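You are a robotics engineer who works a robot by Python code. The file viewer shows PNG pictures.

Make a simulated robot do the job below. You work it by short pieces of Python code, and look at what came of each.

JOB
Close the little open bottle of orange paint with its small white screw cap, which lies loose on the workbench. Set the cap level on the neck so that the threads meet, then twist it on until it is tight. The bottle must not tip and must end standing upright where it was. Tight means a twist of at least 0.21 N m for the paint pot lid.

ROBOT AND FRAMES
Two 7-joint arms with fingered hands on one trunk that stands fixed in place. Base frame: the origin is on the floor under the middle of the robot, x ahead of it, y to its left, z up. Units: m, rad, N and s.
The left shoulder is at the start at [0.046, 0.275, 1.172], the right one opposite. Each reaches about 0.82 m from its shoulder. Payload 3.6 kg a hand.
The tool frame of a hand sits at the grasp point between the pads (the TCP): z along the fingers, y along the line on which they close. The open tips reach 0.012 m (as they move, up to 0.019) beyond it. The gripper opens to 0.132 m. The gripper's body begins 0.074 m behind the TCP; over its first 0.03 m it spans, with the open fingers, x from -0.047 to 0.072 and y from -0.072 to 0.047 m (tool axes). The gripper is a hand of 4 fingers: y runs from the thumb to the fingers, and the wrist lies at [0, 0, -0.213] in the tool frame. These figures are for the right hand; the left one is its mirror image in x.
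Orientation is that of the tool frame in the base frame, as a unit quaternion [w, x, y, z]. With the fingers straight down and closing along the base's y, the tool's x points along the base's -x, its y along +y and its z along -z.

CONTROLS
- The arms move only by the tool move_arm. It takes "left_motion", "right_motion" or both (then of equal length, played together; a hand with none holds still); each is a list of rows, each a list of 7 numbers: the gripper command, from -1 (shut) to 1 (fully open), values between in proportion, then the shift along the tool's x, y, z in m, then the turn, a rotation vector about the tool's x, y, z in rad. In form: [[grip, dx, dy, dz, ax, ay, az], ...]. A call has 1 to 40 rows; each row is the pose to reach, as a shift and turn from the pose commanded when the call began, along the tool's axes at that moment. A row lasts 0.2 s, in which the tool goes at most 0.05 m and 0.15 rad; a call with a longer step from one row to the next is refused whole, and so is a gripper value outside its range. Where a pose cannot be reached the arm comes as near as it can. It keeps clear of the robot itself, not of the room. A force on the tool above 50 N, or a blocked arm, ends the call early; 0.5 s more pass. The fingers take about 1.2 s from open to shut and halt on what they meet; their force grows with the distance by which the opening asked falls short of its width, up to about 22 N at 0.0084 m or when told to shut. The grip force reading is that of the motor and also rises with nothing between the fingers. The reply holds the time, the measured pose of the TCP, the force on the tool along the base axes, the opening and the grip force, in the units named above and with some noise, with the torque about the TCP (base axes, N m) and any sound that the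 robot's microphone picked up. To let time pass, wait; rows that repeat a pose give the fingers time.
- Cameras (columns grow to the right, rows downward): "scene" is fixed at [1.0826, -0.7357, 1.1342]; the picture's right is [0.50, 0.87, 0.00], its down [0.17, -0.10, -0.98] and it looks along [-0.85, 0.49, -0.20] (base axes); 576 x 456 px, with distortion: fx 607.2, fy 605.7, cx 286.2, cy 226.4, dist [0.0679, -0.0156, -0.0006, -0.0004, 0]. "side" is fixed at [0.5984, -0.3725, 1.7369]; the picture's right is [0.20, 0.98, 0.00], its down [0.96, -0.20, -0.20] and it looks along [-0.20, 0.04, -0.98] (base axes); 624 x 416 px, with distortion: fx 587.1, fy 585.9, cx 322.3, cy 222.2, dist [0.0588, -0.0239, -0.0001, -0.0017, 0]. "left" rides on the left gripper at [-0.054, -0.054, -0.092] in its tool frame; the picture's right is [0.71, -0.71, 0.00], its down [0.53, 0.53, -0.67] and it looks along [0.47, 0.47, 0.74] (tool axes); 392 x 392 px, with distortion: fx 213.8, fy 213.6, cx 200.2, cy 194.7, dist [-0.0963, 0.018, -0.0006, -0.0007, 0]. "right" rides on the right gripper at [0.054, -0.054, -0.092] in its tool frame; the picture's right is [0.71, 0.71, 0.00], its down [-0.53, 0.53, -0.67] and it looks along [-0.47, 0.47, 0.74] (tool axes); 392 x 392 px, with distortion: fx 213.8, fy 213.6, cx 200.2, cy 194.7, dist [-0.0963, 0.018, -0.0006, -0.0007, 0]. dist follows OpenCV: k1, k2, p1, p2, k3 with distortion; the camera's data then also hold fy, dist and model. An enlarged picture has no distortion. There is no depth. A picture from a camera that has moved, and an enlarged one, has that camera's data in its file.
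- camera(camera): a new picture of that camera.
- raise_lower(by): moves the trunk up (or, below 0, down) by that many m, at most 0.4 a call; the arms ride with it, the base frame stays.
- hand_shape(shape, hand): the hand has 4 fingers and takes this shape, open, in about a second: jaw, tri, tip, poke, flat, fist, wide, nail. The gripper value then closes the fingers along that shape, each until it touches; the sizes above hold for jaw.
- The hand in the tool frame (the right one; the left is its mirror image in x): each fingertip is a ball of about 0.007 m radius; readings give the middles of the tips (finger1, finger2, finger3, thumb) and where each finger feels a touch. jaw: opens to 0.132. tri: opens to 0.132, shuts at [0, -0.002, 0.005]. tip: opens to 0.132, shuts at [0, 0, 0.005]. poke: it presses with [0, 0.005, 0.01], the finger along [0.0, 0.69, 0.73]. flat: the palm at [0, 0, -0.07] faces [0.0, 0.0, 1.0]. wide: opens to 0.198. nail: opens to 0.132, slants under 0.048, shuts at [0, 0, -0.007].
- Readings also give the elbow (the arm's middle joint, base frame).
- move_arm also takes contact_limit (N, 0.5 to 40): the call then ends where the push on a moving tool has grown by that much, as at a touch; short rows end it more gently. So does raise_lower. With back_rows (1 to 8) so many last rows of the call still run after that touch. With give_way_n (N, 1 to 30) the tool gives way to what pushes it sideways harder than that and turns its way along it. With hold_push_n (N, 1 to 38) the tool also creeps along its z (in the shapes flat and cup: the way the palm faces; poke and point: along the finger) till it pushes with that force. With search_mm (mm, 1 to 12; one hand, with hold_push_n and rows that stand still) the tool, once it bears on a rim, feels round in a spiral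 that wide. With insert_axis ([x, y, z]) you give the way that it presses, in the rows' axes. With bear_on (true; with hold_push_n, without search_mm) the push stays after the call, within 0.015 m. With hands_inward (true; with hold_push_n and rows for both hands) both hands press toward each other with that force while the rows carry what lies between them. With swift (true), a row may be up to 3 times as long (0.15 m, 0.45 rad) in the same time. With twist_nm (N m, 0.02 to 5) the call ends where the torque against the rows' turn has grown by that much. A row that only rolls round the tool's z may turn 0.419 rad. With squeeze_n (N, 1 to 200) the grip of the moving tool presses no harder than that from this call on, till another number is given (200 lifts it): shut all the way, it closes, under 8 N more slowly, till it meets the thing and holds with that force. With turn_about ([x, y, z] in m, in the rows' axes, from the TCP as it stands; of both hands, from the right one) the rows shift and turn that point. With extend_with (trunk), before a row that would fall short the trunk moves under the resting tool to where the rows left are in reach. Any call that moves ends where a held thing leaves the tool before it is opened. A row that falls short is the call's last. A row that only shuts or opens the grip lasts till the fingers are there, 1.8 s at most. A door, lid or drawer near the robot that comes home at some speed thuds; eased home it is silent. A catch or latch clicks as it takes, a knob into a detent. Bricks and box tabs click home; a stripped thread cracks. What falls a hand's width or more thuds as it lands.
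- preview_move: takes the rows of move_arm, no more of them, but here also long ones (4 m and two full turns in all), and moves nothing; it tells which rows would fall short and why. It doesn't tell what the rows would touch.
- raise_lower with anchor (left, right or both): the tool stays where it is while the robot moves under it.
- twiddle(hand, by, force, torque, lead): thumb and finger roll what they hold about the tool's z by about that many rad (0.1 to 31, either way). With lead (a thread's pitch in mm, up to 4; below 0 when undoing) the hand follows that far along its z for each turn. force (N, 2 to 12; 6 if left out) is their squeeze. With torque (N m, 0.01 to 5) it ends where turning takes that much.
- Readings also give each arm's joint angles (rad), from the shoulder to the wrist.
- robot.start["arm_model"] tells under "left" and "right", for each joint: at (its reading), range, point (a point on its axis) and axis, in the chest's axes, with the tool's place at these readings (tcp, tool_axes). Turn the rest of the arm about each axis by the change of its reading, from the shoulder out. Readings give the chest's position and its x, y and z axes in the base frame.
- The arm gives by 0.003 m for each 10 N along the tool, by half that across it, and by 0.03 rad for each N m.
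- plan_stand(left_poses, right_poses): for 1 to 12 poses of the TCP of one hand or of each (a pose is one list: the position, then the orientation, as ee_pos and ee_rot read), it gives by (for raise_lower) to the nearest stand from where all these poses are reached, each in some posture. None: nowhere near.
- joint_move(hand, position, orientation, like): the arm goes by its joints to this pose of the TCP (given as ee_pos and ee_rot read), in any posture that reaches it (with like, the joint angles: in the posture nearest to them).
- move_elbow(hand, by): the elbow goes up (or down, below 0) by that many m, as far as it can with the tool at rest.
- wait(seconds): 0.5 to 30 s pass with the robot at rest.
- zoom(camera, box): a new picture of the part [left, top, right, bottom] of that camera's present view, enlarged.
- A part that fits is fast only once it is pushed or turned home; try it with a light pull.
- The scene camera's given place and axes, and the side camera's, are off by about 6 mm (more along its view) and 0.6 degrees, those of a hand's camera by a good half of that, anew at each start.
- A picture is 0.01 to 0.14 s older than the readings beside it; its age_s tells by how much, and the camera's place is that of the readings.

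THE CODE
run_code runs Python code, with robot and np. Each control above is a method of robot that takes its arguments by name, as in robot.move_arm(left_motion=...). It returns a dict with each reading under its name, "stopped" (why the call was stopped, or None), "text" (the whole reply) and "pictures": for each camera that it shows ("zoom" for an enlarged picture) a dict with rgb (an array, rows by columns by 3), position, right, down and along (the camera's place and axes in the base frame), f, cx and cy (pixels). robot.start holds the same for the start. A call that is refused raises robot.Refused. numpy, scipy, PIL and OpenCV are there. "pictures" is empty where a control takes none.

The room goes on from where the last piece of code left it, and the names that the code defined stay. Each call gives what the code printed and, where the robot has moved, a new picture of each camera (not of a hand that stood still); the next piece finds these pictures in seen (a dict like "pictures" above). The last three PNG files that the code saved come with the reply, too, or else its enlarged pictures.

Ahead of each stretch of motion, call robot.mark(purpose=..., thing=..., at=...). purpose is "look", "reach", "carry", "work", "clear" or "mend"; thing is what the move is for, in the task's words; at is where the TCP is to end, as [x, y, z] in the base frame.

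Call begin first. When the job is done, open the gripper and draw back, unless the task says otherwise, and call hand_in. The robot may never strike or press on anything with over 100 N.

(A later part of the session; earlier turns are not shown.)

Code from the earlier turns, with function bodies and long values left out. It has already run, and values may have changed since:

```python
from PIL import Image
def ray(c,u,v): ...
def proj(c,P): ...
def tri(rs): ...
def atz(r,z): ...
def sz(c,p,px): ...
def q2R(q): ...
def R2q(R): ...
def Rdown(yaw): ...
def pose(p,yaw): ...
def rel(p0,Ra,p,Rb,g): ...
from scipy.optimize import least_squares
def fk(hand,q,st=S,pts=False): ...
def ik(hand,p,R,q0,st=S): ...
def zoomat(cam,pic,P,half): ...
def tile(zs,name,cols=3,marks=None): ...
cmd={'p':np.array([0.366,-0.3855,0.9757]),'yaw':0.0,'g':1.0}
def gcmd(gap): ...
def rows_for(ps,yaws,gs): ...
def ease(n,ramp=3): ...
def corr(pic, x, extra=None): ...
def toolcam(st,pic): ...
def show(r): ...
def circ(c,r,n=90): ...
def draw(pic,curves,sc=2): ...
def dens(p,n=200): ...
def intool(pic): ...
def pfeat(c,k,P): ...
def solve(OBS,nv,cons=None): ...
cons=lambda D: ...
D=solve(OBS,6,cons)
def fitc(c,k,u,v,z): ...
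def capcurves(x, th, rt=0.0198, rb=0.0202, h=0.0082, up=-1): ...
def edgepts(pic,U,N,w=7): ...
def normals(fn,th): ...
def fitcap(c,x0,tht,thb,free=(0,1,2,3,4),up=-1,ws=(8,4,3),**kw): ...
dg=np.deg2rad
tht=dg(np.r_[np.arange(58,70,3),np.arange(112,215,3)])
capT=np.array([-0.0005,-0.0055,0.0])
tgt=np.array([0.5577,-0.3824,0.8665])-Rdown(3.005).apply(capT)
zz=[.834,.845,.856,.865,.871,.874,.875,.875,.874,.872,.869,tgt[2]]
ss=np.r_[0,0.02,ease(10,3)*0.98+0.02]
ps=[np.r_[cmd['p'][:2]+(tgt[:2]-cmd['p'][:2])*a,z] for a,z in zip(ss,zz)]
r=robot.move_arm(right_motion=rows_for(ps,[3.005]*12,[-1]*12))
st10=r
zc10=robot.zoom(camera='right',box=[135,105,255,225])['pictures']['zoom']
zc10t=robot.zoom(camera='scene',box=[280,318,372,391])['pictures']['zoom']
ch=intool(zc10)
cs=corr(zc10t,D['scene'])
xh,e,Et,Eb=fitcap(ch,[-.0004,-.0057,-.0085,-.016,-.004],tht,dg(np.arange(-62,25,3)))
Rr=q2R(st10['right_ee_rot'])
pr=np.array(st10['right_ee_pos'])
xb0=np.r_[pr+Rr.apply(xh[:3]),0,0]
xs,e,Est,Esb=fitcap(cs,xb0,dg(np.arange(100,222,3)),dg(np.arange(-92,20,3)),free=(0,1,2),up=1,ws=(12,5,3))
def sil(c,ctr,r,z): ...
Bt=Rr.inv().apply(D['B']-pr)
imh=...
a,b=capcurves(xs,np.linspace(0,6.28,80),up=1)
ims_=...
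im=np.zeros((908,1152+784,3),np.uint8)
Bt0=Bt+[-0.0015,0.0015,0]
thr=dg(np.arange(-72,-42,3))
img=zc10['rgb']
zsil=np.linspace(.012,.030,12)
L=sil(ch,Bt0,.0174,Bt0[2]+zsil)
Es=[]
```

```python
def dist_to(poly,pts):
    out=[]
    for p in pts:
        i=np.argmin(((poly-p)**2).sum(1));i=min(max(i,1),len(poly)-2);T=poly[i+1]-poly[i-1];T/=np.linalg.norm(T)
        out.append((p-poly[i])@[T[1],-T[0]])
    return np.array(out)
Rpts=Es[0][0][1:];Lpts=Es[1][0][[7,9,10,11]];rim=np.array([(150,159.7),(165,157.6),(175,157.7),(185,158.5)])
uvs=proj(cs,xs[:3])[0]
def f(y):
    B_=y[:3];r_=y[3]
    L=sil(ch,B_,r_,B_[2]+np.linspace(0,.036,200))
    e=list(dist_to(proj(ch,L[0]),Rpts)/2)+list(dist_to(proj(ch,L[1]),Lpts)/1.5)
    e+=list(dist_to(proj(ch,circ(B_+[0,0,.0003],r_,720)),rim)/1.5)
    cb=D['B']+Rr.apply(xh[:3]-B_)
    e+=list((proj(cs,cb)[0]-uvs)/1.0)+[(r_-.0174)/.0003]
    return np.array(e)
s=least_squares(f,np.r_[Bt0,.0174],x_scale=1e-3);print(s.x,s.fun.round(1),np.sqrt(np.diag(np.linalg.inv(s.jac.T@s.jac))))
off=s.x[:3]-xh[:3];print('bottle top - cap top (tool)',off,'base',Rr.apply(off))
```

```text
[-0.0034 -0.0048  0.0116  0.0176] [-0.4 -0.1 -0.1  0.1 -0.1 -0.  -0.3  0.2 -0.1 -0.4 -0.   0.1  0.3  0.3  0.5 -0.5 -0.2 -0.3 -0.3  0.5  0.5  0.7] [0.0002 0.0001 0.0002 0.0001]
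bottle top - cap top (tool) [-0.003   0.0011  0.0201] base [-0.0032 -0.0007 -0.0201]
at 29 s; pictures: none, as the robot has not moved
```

```python
robot.mark(purpose='carry',thing='small white screw cap',at=[0.5545,-0.3888,0.858])
r=robot.move_arm(right_motion=[[-1,-0.0015,0.0006,0.003,0,0,0],[-1,-0.0027,0.001,0.0065,0,0,0],[-1,-0.003,0.0011,0.009,0,0,0],[-1,-0.003,0.0011,0.009,0,0,0]]);st11=r;show(r)
zc11=robot.zoom(camera='right',box=[135,115,255,235])['pictures']['zoom']
zc11t=robot.zoom(camera='scene',box=[280,318,372,391])['pictures']['zoom']
ch=intool(zc11);cs=corr(zc11t,D['scene'])
xh,e,Et,Eb=fitcap(ch,xh,tht,dg(np.arange(-62,25,3)));print('cap in tool',xh,e)
xs,e,Est,Esb=fitcap(cs,np.r_[D['B']+[0,0,.0112],0,0],dg(np.arange(100,222,3)),dg(np.arange(-92,20,3)),free=(0,1,2),up=1,ws=(12,5,3));print('cap by scene',xs,e)
print('scene px: cap',proj(cs,xs[:3]),'wanted',proj(cs,D['B']+[0,0,.0112]))
Bt=xh[:3]+[0,0,.0112]
def overlay():
    a,b=capcurves(xh,np.linspace(0,6.28,80))
    imh=draw(ch,[(a,(0,255,0)),(b,(0,160,255)),(circ(Bt+[0,0,.0345],.0165),(255,255,0))]+[(l,(255,0,255)) for l in sil(ch,Bt,.0176,Bt[2]+np.linspace(0,.036,20))])
    a,b=capcurves(xs,np.linspace(0,6.28,80),up=1)
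    ims_=draw(cs,[(a,(0,255,0)),(b,(0,160,255)),(circ(D['B']-[0,0,.0345],.0165),(255,255,0))]+[(l,(255,0,255)) for l in sil(cs,D['B'],.0176,D['B'][2]-np.linspace(0,.036,20))])
    im=np.zeros((908,1152+784,3),np.uint8);im[:,:1152]=ims_;im[:784,1152:]=imh
    Image.fromarray(im).save('t.png')
overlay()
```

```text
t: 30.0
right_ee_pos: [0.5545, -0.3896, 0.8582]
right_ee_rot: [0.0, 0.998, -0.067, 0.0]
right_contact_force: [0.0, -0.1, -0.4]
right_torque: [-0.01, -0.03, -0.01]
right_finger_gap: 0.0373
right_grip_force: 5.5
right_shape: nail
right_fingertips: [[0.0868, 0.0001, -0.0005], [-0.0005, 0.0177, -0.0066], [-0.0792, -0.0003, 0.0025], [-0.0002, -0.0304, -0.0069]]
right_touch: [-, [-0.001, 0.0143, -0.0061], -, [0.0002, -0.0256, -0.0042]]
right_joint angles: [1.255, 1.1, -0.888, 1.337, -1.669, 1.735, -0.96]
right_elbow: [0.2868, -0.4943, 1.0286]
right joints allow a turn about the tool's z of: [4.014, -1.92]
trunk travel left (down, up): [-0.307, 0.369]
chest position: [0.0209, -0.0013, 1.0301]
chest axes: [[0.9958, 0.0, -0.0914], [0.0, 1.0, 0.0], [0.0914, 0.0, 0.9958]]
cap in tool [-0.0003 -0.0059 -0.0085 -0.0198 -0.0055] 0.1885778096969314
cap by scene [ 0.5629 -0.3865  0.8698  0.      0.    ] 0.34062606075307483
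scene px: cap [[287.0279 157.9061]] wanted [[289.9699 154.5829]]
at 30 s; pictures: scene, right, side, t.png
```

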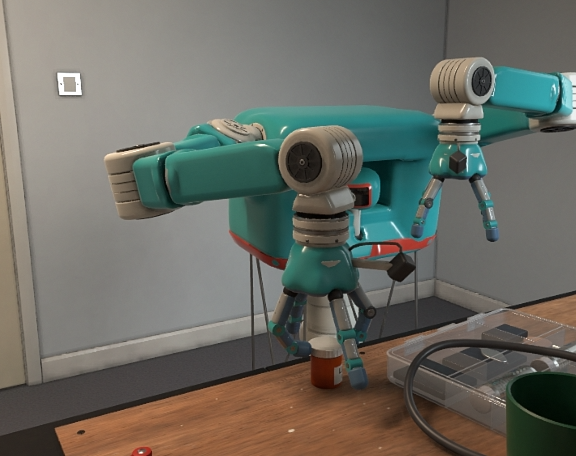

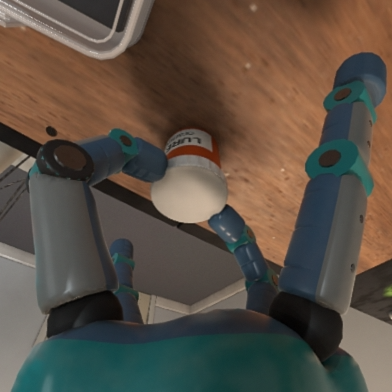

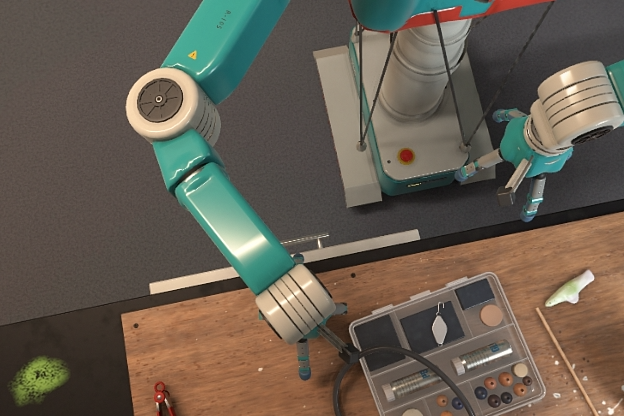

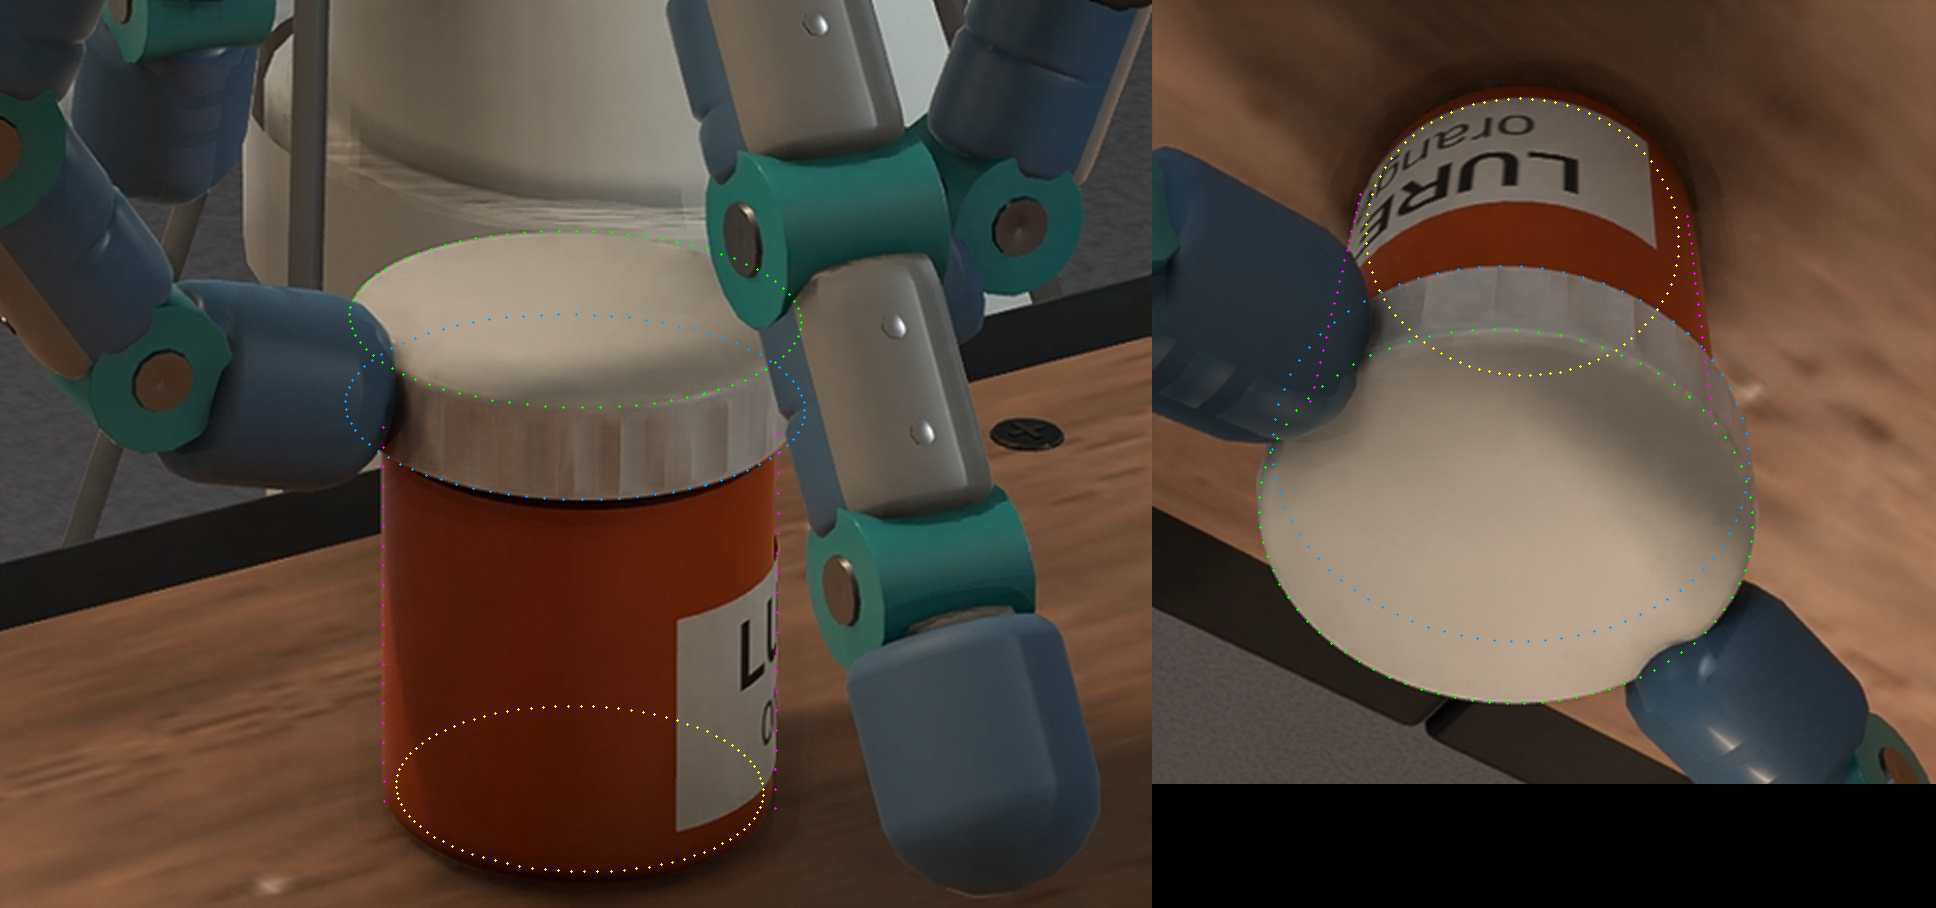

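```python
robot.mark(purpose='carry',thing='small white screw cap',at=[0.555,-0.3894,0.851])
rows=[[-1,0.0006,-0.0002,float(z),0,0,0] for z in np.arange(0.0008,0.0115,0.0008)]
r=robot.move_arm(right_motion=rows,contact_limit=2);st12=r;show(r)
def look(box=[135,115,255,235]):
    global zh,zt,ch,cs,xh,xs,Bt
    zh=robot.zoom(camera='right',box=box)['pictures']['zoom']
    zt=robot.zoom(camera='scene',box=[280,318,372,391])['pictures']['zoom']
    ch=intool(zh);cs=corr(zt,D['scene'])
look()
xh,e,Et,Eb=fitcap(ch,xh,tht,dg(np.arange(-62,25,3)));print('cap in tool',xh,e)
hh=0.0107-(st11['right_ee_pos'][2]-r['right_ee_pos'][2])
xs,e,Est,Esb=fitcap(cs,np.r_[D['B']+[0,0,hh],0,0],dg(np.arange(100,222,3)),dg(np.arange(-92,20,3)),free=(0,1,2),up=1,ws=(12,5,3));print('cap by scene',xs,e)
print(hh,'scene px: cap',proj(cs,xs[:3]),'wanted',proj(cs,D['B']+[0,0,hh]))
Bt=xh[:3]+[0,0,hh];overlay()
```

```text
t: 32.4
right_ee_pos: [0.5549, -0.3891, 0.8525]
right_ee_rot: [0.0, 0.998, -0.067, 0.0]
right_contact_force: [0.4, 0.1, -0.8]
right_torque: [0.0, -0.02, -0.01]
right_finger_gap: 0.0374
right_grip_force: 4.9
right_shape: nail
right_fingertips: [[0.0868, 0.0001, -0.0005], [-0.0004, 0.0183, -0.0076], [-0.0792, -0.0003, 0.0025], [-0.0002, -0.0304, -0.0069]]
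right_touch: [-, [-0.0008, 0.0138, -0.005], -, [0.0009, -0.0258, -0.0041]]
right_joint angles: [1.248, 1.093, -0.894, 1.332, -1.674, 1.724, -0.962]
right_elbow: [0.2893, -0.4929, 1.0256]
right joints allow a turn about the tool's z of: [4.014, -1.92]
trunk travel left (down, up): [-0.307, 0.369]
chest position: [0.0209, -0.0014, 1.0301]
chest axes: [[0.9958, 0.0, -0.0914], [0.0, 1.0, 0.0001], [0.0914, -0.0001, 0.9958]]
stopped in row 9 (right hand): the force on the tool changed by as much as was asked; the commanded pose now lies on the row's line, as far along as the tool got
cap in tool [-0.0004 -0.006  -0.0089 -0.0159 -0.0006] 0.048196549973738526
cap by scene [ 0.5576 -0.3815  0.8614  0.      0.    ] 0.2280867990051279
0.005000000000000072 scene px: cap [[293.7647 186.5334]] wanted [[289.8781 187.3175]]
at 32 s; pictures: scene, right, side, t.png
```

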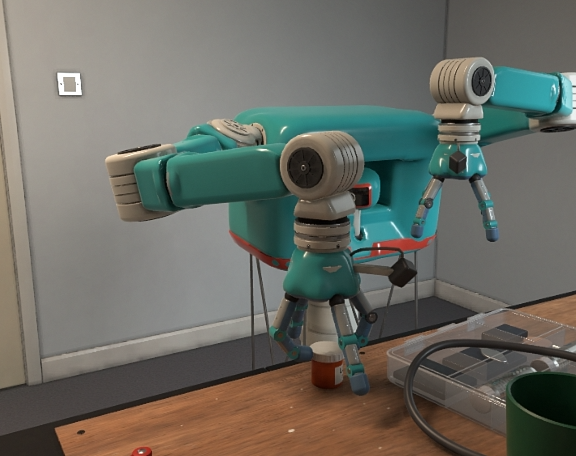

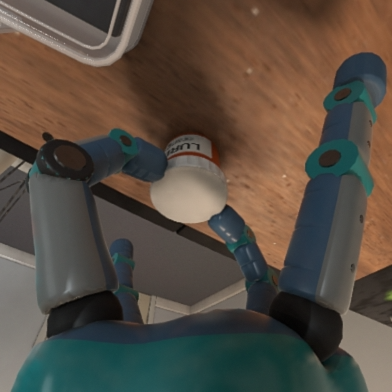

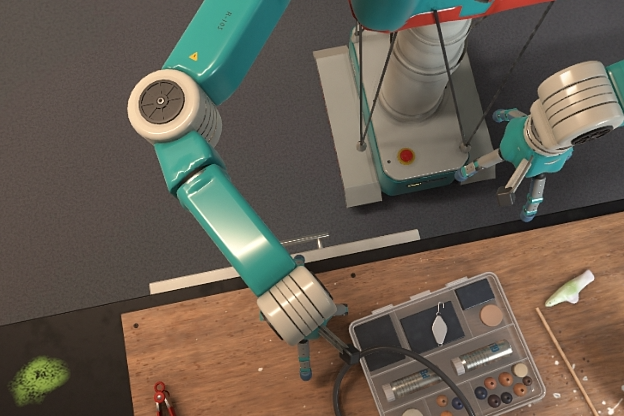

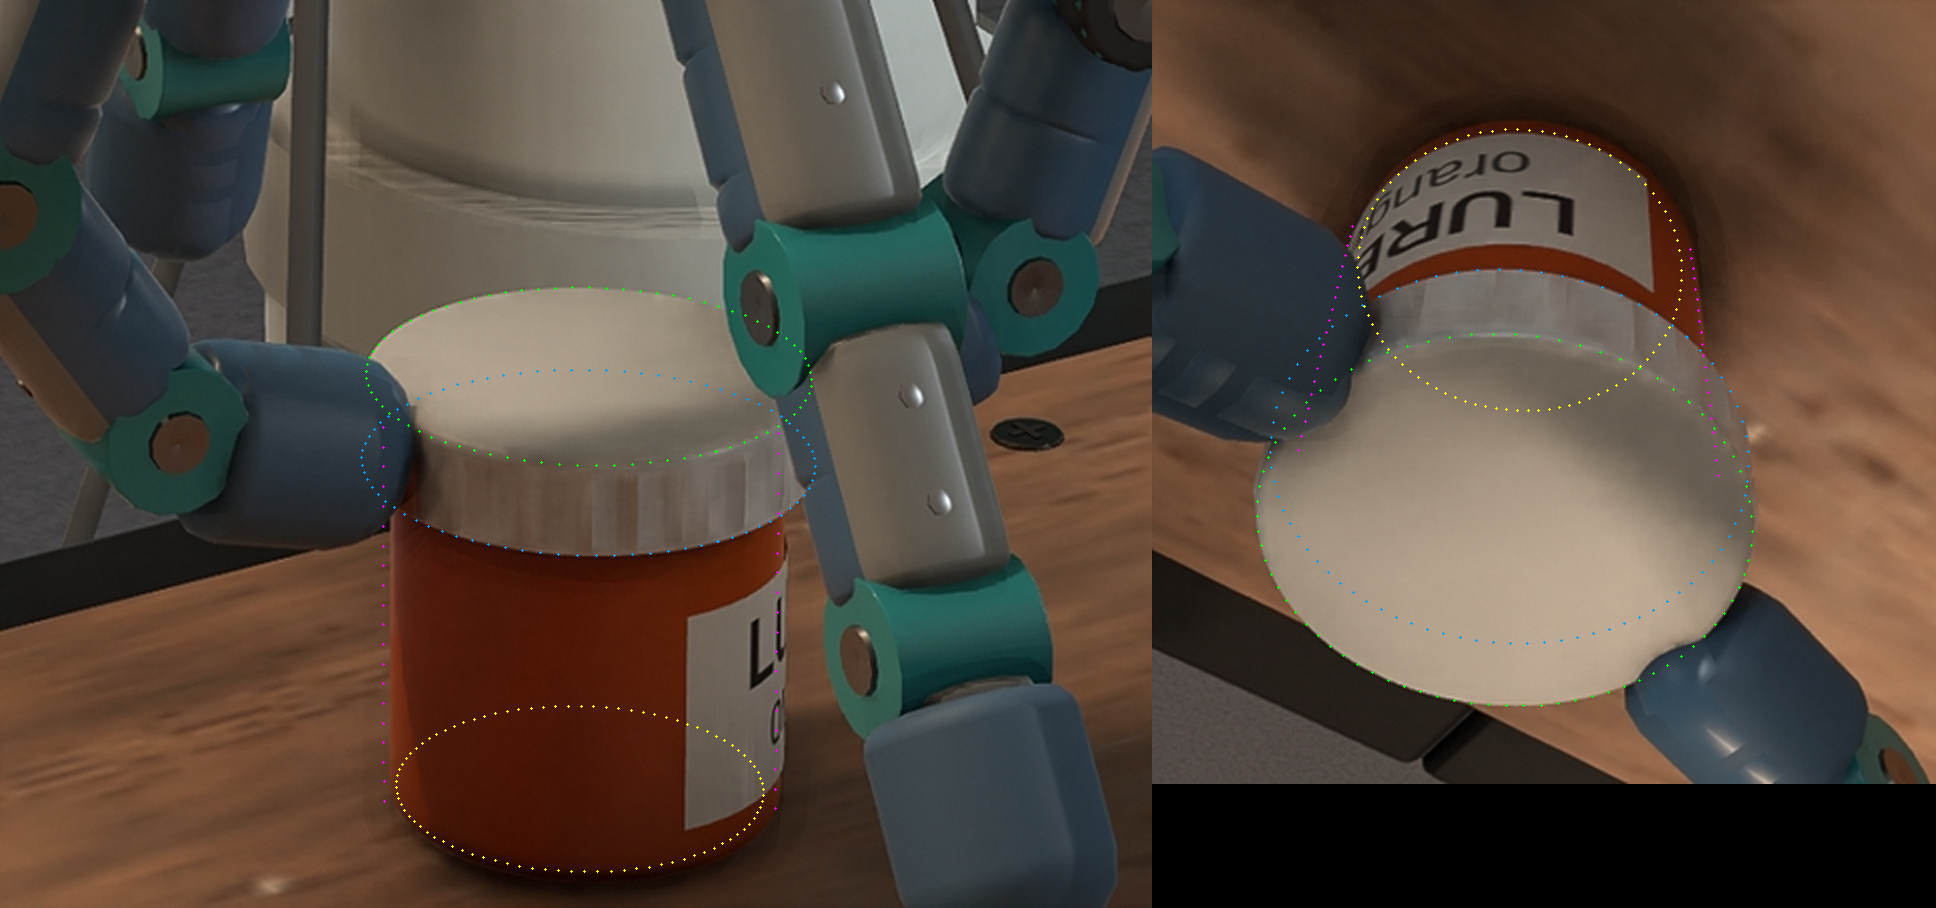

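```python
robot.mark(purpose='clear',thing='small white screw cap',at=[0.5555,-0.3832,0.882])
g=gcmd(0.068)
rows=[[-1,0,0,0,0,0,0],[g,0,0,0,0,0,0],[g,0,-0.002,-0.006,0,0,0],[g,-0.0003,-0.005,-0.017,0,0,0],[g,-0.0004,-0.006,-0.026,0,0,0],[g,-0.0004,-0.006,-0.030,0,0,0]]
r=robot.move_arm(right_motion=rows,squeeze_n=1);st13=r;show(r)
look([145,85,255,195])
```

```text
t: 35.0
right_ee_pos: [0.5545, -0.3831, 0.883]
right_ee_rot: [0.0, 0.998, -0.069, 0.0]
right_contact_force: [-1.1, -1.2, 0.0]
right_torque: [-0.02, 0.04, 0.01]
right_finger_gap: 0.0685
right_grip_force: 0.0
right_shape: nail
right_fingertips: [[0.0962, 0.0, -0.0094], [-0.0001, 0.04, 0.0031], [-0.0927, -0.0007, -0.0071], [-0.0003, -0.0406, 0.0025]]
right_joint angles: [1.304, 1.094, -0.883, 1.328, -1.653, 1.782, -0.946]
right_elbow: [0.2901, -0.4889, 1.0393]
right joints allow a turn about the tool's z of: [4.014, -1.92]
trunk travel left (down, up): [-0.307, 0.369]
chest position: [0.0208, -0.0013, 1.0301]
chest axes: [[0.9958, 0.0, -0.0913], [0.0, 1.0, 0.0], [0.0913, 0.0, 0.9958]]
at 35 s; pictures: scene, right, side, 115_zoom.png, 116_zoom.png
```

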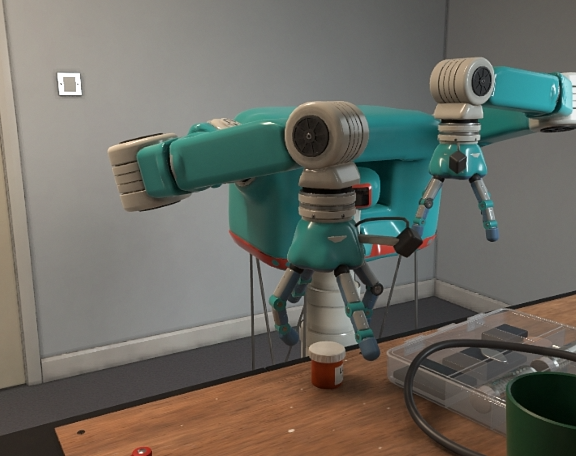

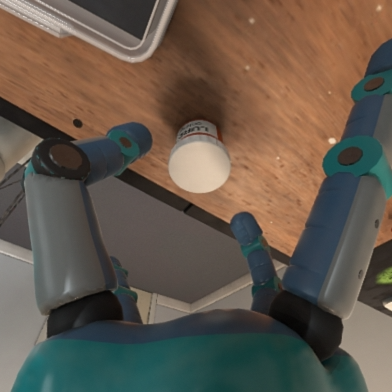

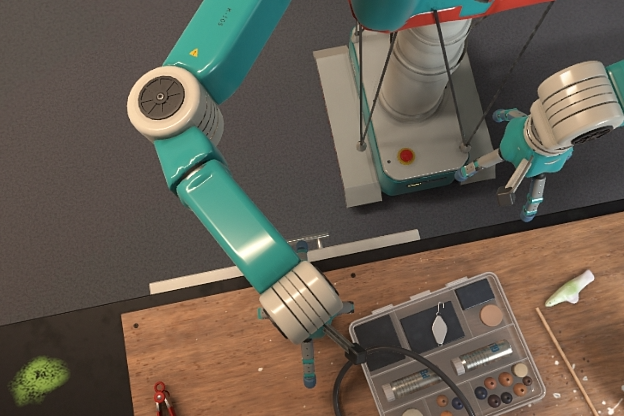

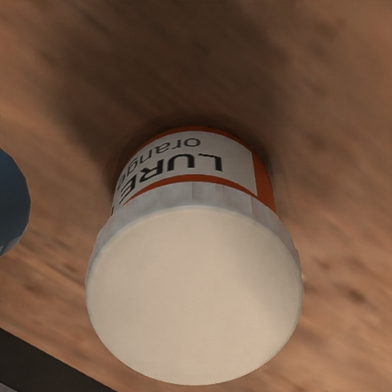

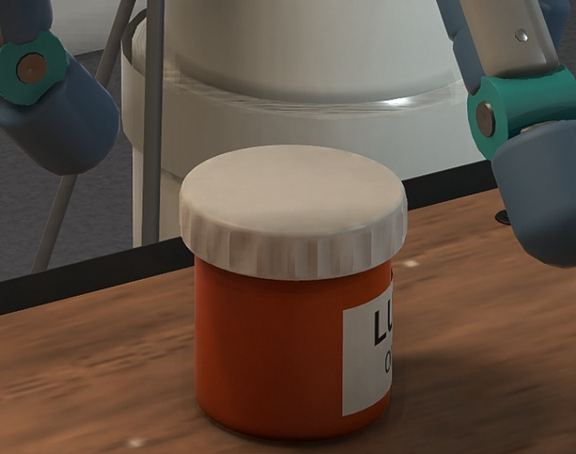

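```python
thtA=dg(np.arange(60,212,4));thbA=dg(np.arange(-110,20,4))
xa,e,_,_=fitcap(ch,[0,0,.0215,-.011,0],thtA,thbA,ws=(14,6,3));print('cap in tool',xa,e)
xs0,e,_,_=fitcap(cs,np.r_[.5576,-.3815,.8614,0,0],dg(np.arange(70,222,3)),dg(np.arange(-110,45,3)),free=(0,1,2),up=1,ws=(8,5,3));print('cap by scene',xs0,e,proj(cs,xs0[:3]))
zt0=zt
robot.mark(purpose='reach',thing='small white screw cap',at=[0.555,-0.383,0.873])
r=robot.hand_shape(shape='jaw',hand='right')
cmd.update(p=np.array([0.5547,-0.3831,0.8828]),yaw=3.005)
tgt=cmd['p']+Rdown(3.005).apply([xa[0],xa[1],0]);tgt[2]=0.879
s=ease(13,2)
ps=[cmd['p']+(tgt-cmd['p'])*a for a in s]
rows=rows_for(ps,3.005+1.75*s,[1+(gcmd(0.033)-1)*min(1,(i+1)/8) for i in range(13)])
r=robot.move_arm(right_motion=rows,squeeze_n=200);st14=r;show(r)
cmd.update(p=tgt,yaw=4.755)
look([145,95,255,205])
```

```text
cap in tool [ 0.0007  0.0007  0.0221 -0.0044 -0.0007] 0.1433879490772789
cap by scene [ 0.5592 -0.3829  0.862   0.      0.    ] 0.48587321150031176 [[292.2629 188.1089]]
t: 39.0
right_ee_pos: [0.5559, -0.3827, 0.878]
right_ee_rot: [0.0, 0.693, 0.721, 0.0]
right_contact_force: [0.3, 0.9, 0.1]
right_torque: [0.01, -0.02, -0.03]
right_finger_gap: 0.0314
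right_grip_force: 0.0
right_shape: jaw
right_fingertips: [[0.0223, 0.0003, 0.0045], [-0.0003, 0.023, 0.0064], [-0.0234, 0.0007, 0.0046], [-0.0002, -0.0229, 0.0051]]
right_joint angles: [1.318, 1.108, -0.929, 1.33, -1.628, 1.751, -2.693]
right_elbow: [0.2919, -0.4917, 1.0439]
right joints allow a turn about the tool's z of: [5.76, -0.175]
trunk travel left (down, up): [-0.307, 0.369]
chest position: [0.0208, -0.0014, 1.0301]
chest axes: [[0.9958, 0.0, -0.0913], [0.0, 1.0, 0.0001], [0.0913, -0.0001, 0.9958]]
at 39 s; pictures: scene, right, side, 120_zoom.png, 121_zoom.png
```

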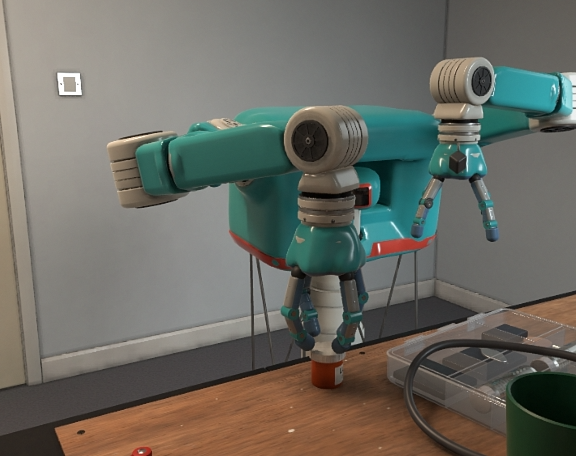

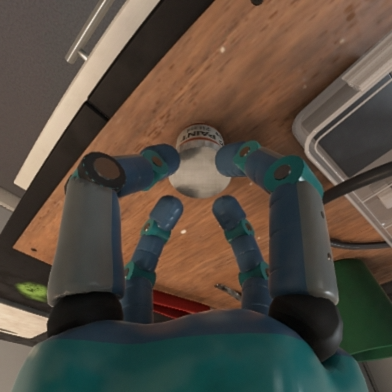

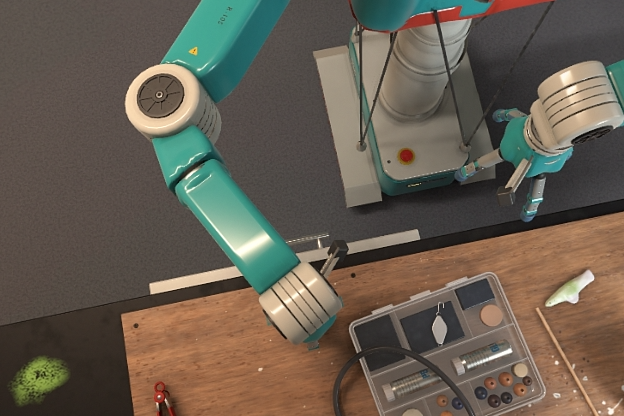

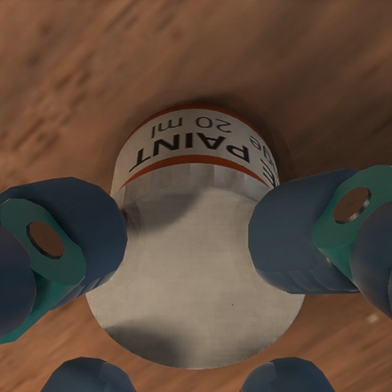

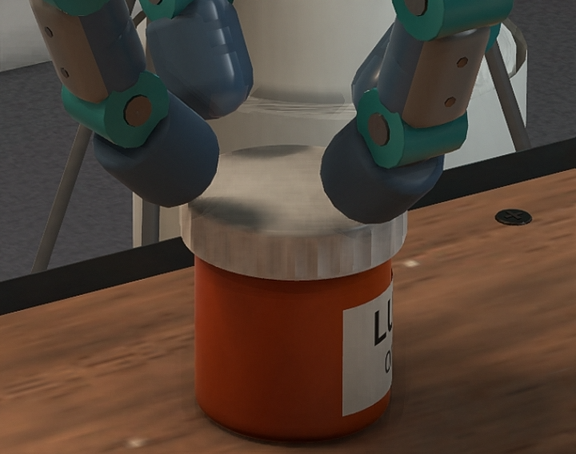

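```python
thtB=dg(np.arange(70,200,4));thbB=dg(np.arange(-85,-5,3))
xb,e,_,_=fitcap(ch,[0,0,.0175,-.008,0],thtB,thbB,free=(0,1,2),ws=(12,6,3));print('cap in tool',xb,e)
xb2,e,_,_=fitcap(ch,[0,0,.0175,-.008,0],thtB,thbB,free=(0,1),ws=(12,6,3));print('cap in tool zfix',xb2,e)
a,b=capcurves(xb,np.linspace(0,6.28,80))
Image.fromarray(draw(ch,[(a,(0,255,0)),(b,(0,160,255)),(np.array(st14['right_fingertips']),(255,0,0))])).save('t.png')
print('reading-based centres', np.array(st13['right_ee_pos'])+q2R(st13['right_ee_rot']).apply(xa[:3]), np.array(st14['right_ee_pos'])+q2R(st14['right_ee_rot']).apply(xb[:3]))
```

```text
cap in tool [ 0.002  -0.0004  0.0148 -0.008   0.    ] 0.6533145885565297
cap in tool zfix [ 0.0001  0.0015  0.0175 -0.008   0.    ] 0.3177958321108285
reading-based centres [ 0.555  -0.3839  0.8609] [ 0.5555 -0.3807  0.8632]
at 39 s; pictures: t.png
```

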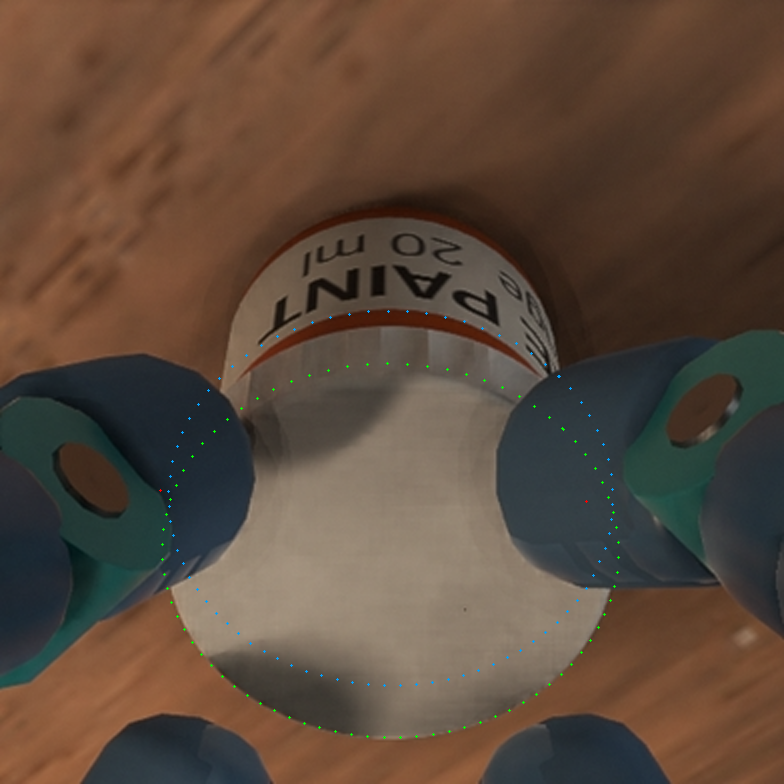

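```python
G=gcmd(0.033)
robot.mark(purpose='reach',thing='small white screw cap',at=[0.555,-0.3825,0.873])
rows=[[G,0.0005,0.001,float(z),0,0,0] for z in [0.002,0.0035]+list(np.arange(0.0045,0.0091,0.001))]
r=robot.move_arm(right_motion=rows,contact_limit=4);st15=r;show(r)
if r['stopped']:
    robot.mark(purpose='work',thing='small white screw cap',at=[0.555,-0.3825,0.871])
    ang=np.cumsum([0,0,0,0.1,0.2,0.25,0.25,0.25,0.25,0.2])
    r=robot.move_arm(right_motion=[[G,0,0,0,0,0,float(a)] for a in ang],hold_push_n=15,twist_nm=0.15,bear_on=True);st16=r;show(r)
look([140,110,260,230])
```

```text
t: 40.7
right_ee_pos: [0.5576, -0.3833, 0.8718]
right_ee_rot: [0.0, 0.694, 0.72, 0.001]
right_contact_force: [0.7, 1.0, 2.4]
right_torque: [0.06, -0.02, 0.04]
right_finger_gap: 0.0324
right_grip_force: 0.1
right_shape: jaw
right_fingertips: [[0.0223, 0.0003, 0.0045], [-0.0003, 0.023, 0.0064], [-0.0234, 0.0007, 0.0046], [-0.0002, -0.0229, 0.0051]]
right_touch: [[0.0203, 0.0003, 0.0103], -, [-0.0184, 0.0003, 0.0097], [0.0003, -0.0203, 0.0103]]
right_joint angles: [1.307, 1.103, -0.932, 1.326, -1.635, 1.735, -2.693]
right_elbow: [0.2907, -0.4916, 1.0388]
right joints allow a turn about the tool's z of: [5.76, -0.175]
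trunk travel left (down, up): [-0.307, 0.369]
chest position: [0.0206, -0.0012, 1.0302]
chest axes: [[0.9958, 0.0, -0.091], [0.0, 1.0, -0.0002], [0.091, 0.0002, 0.9958]]
at 41 s; pictures: scene, right, side, 124_zoom.png, 125_zoom.png
```

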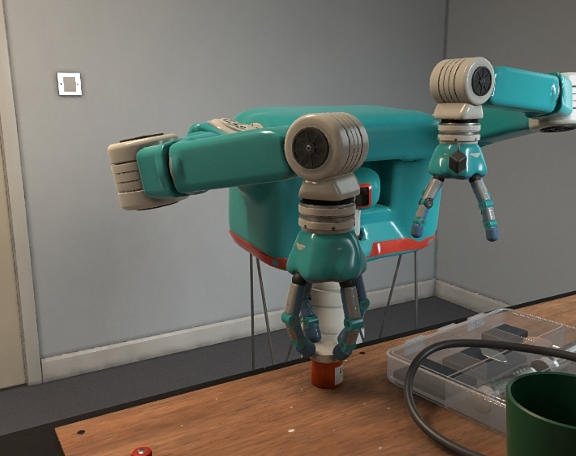

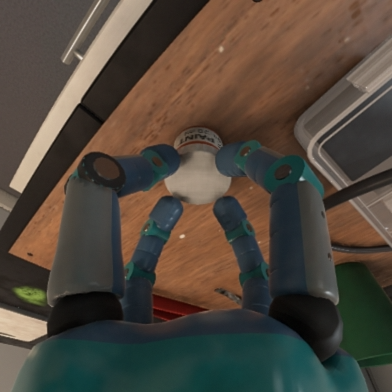

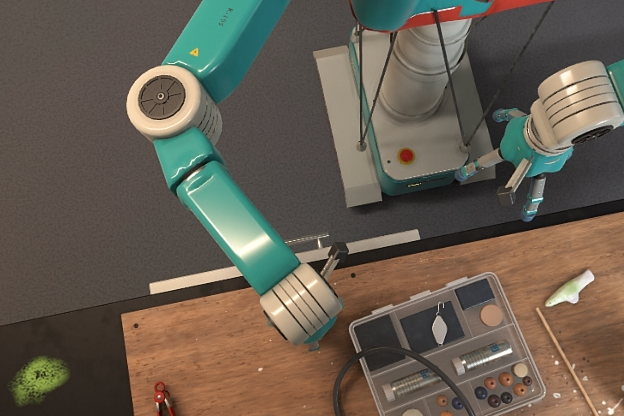

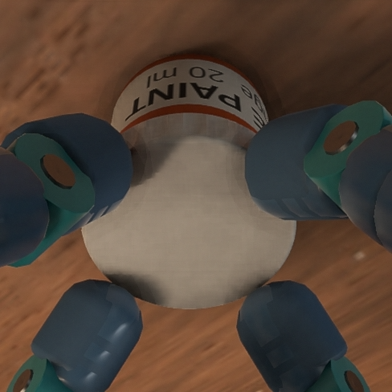

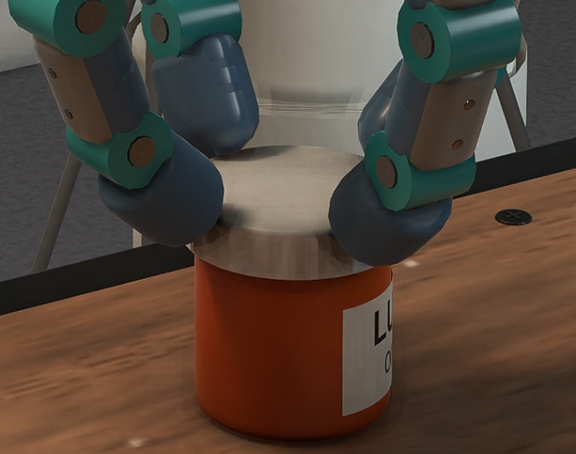

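```python
xc,e,_,_=fitcap(ch,[0.0,0.0,.0105,-.008,0],dg(np.arange(110,162,3)),thbB,free=(0,1),ws=(4,3));print('cap in tool',xc,e)
dx,dy=0.0004,-0.0008
robot.mark(purpose='work',thing='small white screw cap',at=[0.556,-0.383,0.870])
ang=np.cumsum([0,0,0,0.1,0.2,0.27,0.3,0.3,0.25,0.15])
r=robot.move_arm(right_motion=[[G,dx,dy,0,0,0,float(a)] for a in ang],hold_push_n=15,twist_nm=0.15,bear_on=True);st16=r;show(r)
look([140,110,260,230])
```

```text
cap in tool [ 0.     -0.0001  0.0105 -0.008   0.    ] 0.17019661719364768
t: 43.1
right_ee_pos: [0.5564, -0.3834, 0.8688]
right_ee_rot: [0.001, 1.0, 0.022, 0.004]
right_contact_force: [-1.1, -0.7, 15.5]
right_still pressing with: 15
right_torque: [0.01, 0.02, 0.04]
right_finger_gap: 0.035
right_grip_force: 4.8
right_shape: jaw
right_fingertips: [[0.0216, 0.0002, 0.0037], [-0.0004, 0.0224, 0.0042], [-0.0234, 0.0007, 0.0046], [-0.0002, -0.0229, 0.0051]]
right_touch: [[0.0202, -0.001, 0.0082], [-0.0004, 0.0191, 0.0078], [-0.0202, 0.0, 0.0082], [-0.0001, -0.02, 0.0088]]
right_joint angles: [1.285, 1.094, -0.906, 1.332, -1.658, 1.737, -1.127]
right_elbow: [0.2887, -0.4885, 1.0349]
right joints allow a turn about the tool's z of: [4.189, -1.745]
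trunk travel left (down, up): [-0.307, 0.369]
chest position: [0.0183, -0.0, 1.0294]
chest axes: [[0.996, -0.0001, -0.0899], [0.0, 1.0, -0.0007], [0.0899, 0.0007, 0.996]]
at 43 s; pictures: scene, right, side, 128_zoom.png, 129_zoom.png
```

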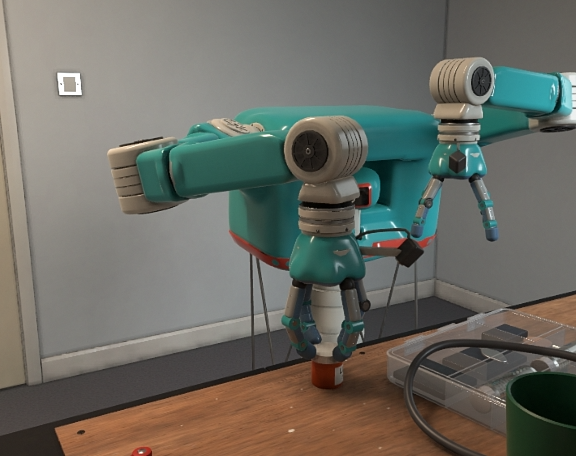

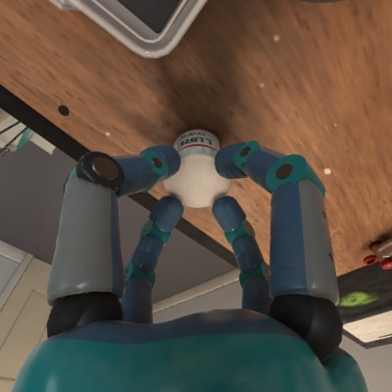

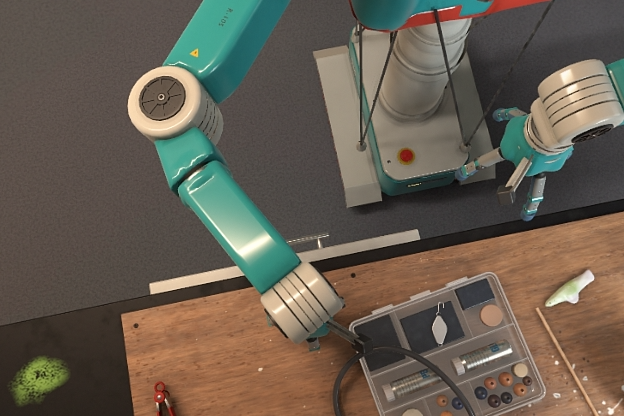

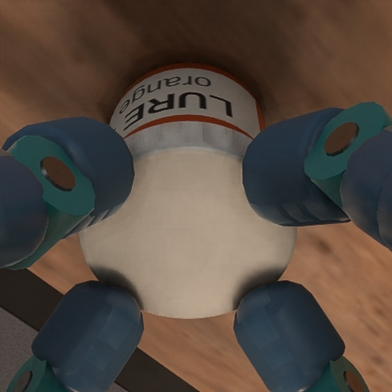

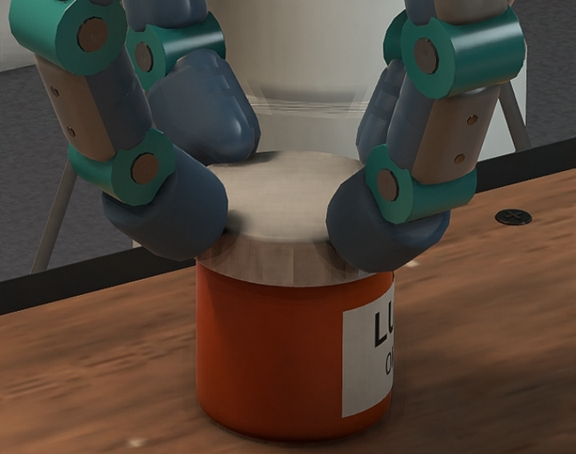

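```python
robot.mark(purpose='work',thing='small white screw cap',at=[0.556,-0.383,0.866])
ang=np.cumsum([0.1,0.2]+[0.27]*8+[0.2]*7+[0.12])
print(ang[-1])
r=robot.move_arm(right_motion=[[G,0,0,0,0,0,float(a)] for a in ang],hold_push_n=22,twist_nm=0.1,bear_on=True);st17=r;show(r)
look([140,110,260,230])
```

```text
3.9800000000000018
t: 48.7
right_ee_pos: [0.5576, -0.3824, 0.8676]
right_ee_rot: [0.005, 0.385, 0.923, 0.003]
right_contact_force: [-0.4, -1.5, 22.7]
right_still pressing with: 22
right_torque: [-0.04, 0.08, 0.16]
right_finger_gap: 0.0352
right_grip_force: 5.0
right_shape: jaw
right_fingertips: [[0.0216, 0.0002, 0.0037], [-0.0004, 0.0224, 0.0042], [-0.022, 0.0, 0.0048], [-0.0006, -0.0225, 0.0043]]
right_touch: [[0.0205, 0.0, 0.0076], [0.0001, 0.0194, 0.0088], [-0.0199, -0.0002, 0.008], [0.0004, -0.0192, 0.0076]]
right_joint angles: [1.225, 1.054, -0.785, 1.33, -1.737, 1.794, 2.84]
right_elbow: [0.294, -0.4867, 1.0196]
right joints allow a turn about the tool's z of: [0.175, -5.76]
trunk travel left (down, up): [-0.307, 0.369]
chest position: [0.0179, 0.0002, 1.0294]
chest axes: [[0.996, -0.0001, -0.0894], [0.0, 1.0, -0.0009], [0.0894, 0.0009, 0.996]]
at 49 s; pictures: scene, right, side, 132_zoom.png, 133_zoom.png
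```

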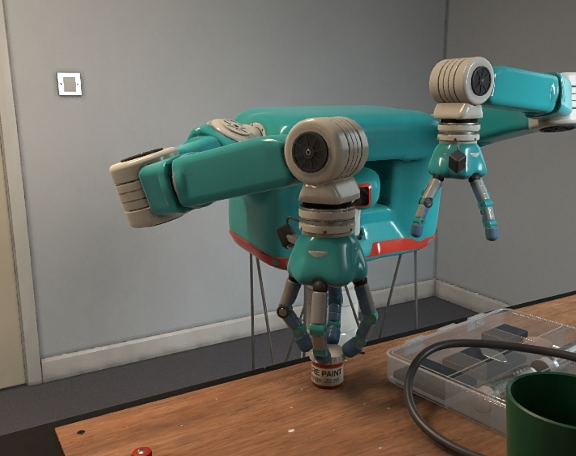

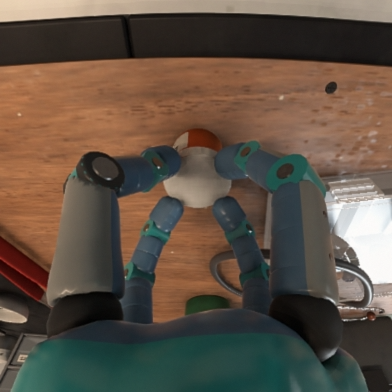

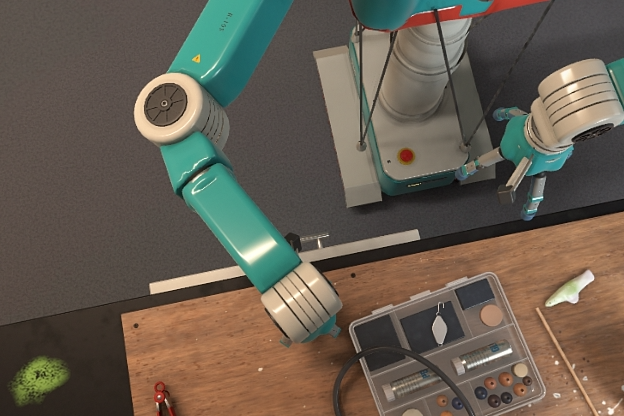

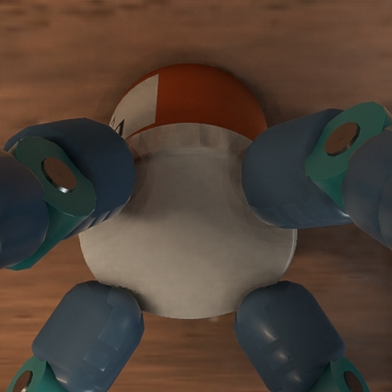

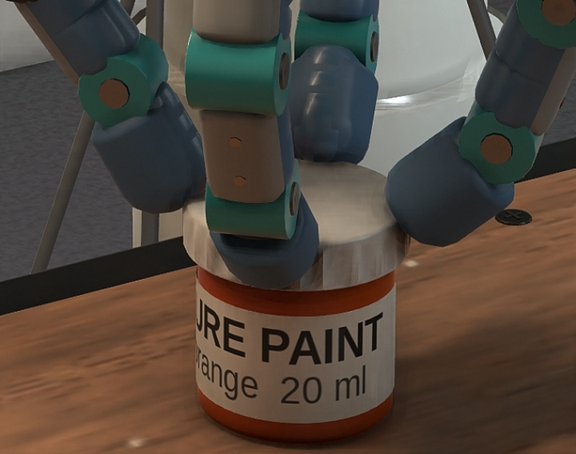

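```python
for i in range(2):
    r=robot.wait(seconds=0.5);print(r['t'],r['right_torque'],r['right_contact_force'],r.get('right_mean force'))
print([k for k in r.keys()])
zt=robot.zoom(camera='scene',box=[293,340,359,392])['pictures']['zoom']
cs=corr(zt,D['scene'])
Bc=np.array([0.5584,-0.3817,D['B'][2]])
im=draw(cs,[(circ(Bc+[0,0,-.005],.0202),(0,160,255)),(circ(Bc+[0,0,-.0105],.0176),(255,255,0))]+[(l,(255,0,255)) for l in sil(cs,Bc,.0176,Bc[2]-np.linspace(0,.036,20))])
Image.fromarray(im).save('t.png')
```

```text
49.2 [-0.02, 0.09, 0.11] [-0.2, -2.8, 22.0] [-0.34, -1.79, 22.72]
49.7 [-0.03, 0.09, 0.06] [-0.2, -0.9, 22.2] [-0.25, -1.33, 22.69]
['stopped', 'text', 't', 'left_ee_pos', 'left_ee_rot', 'left_contact_force', 'left_mean force', 'left_torque', 'left_finger_gap', 'left_grip_force', 'left_shape', 'left_fingertips', 'left_joint angles', 'left_elbow', 'right_ee_pos', 'right_ee_rot', 'right_contact_force', 'right_mean force', 'right_still pressing with', 'right_torque', 'right_finger_gap', 'right_grip_force', 'right_shape', 'right_fingertips', 'right_touch', 'right_joint angles', 'right_elbow', 'trunk travel left (down, up)', 'chest position', 'chest axes', 'pictures']
at 50 s; pictures: scene, side, t.png
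```

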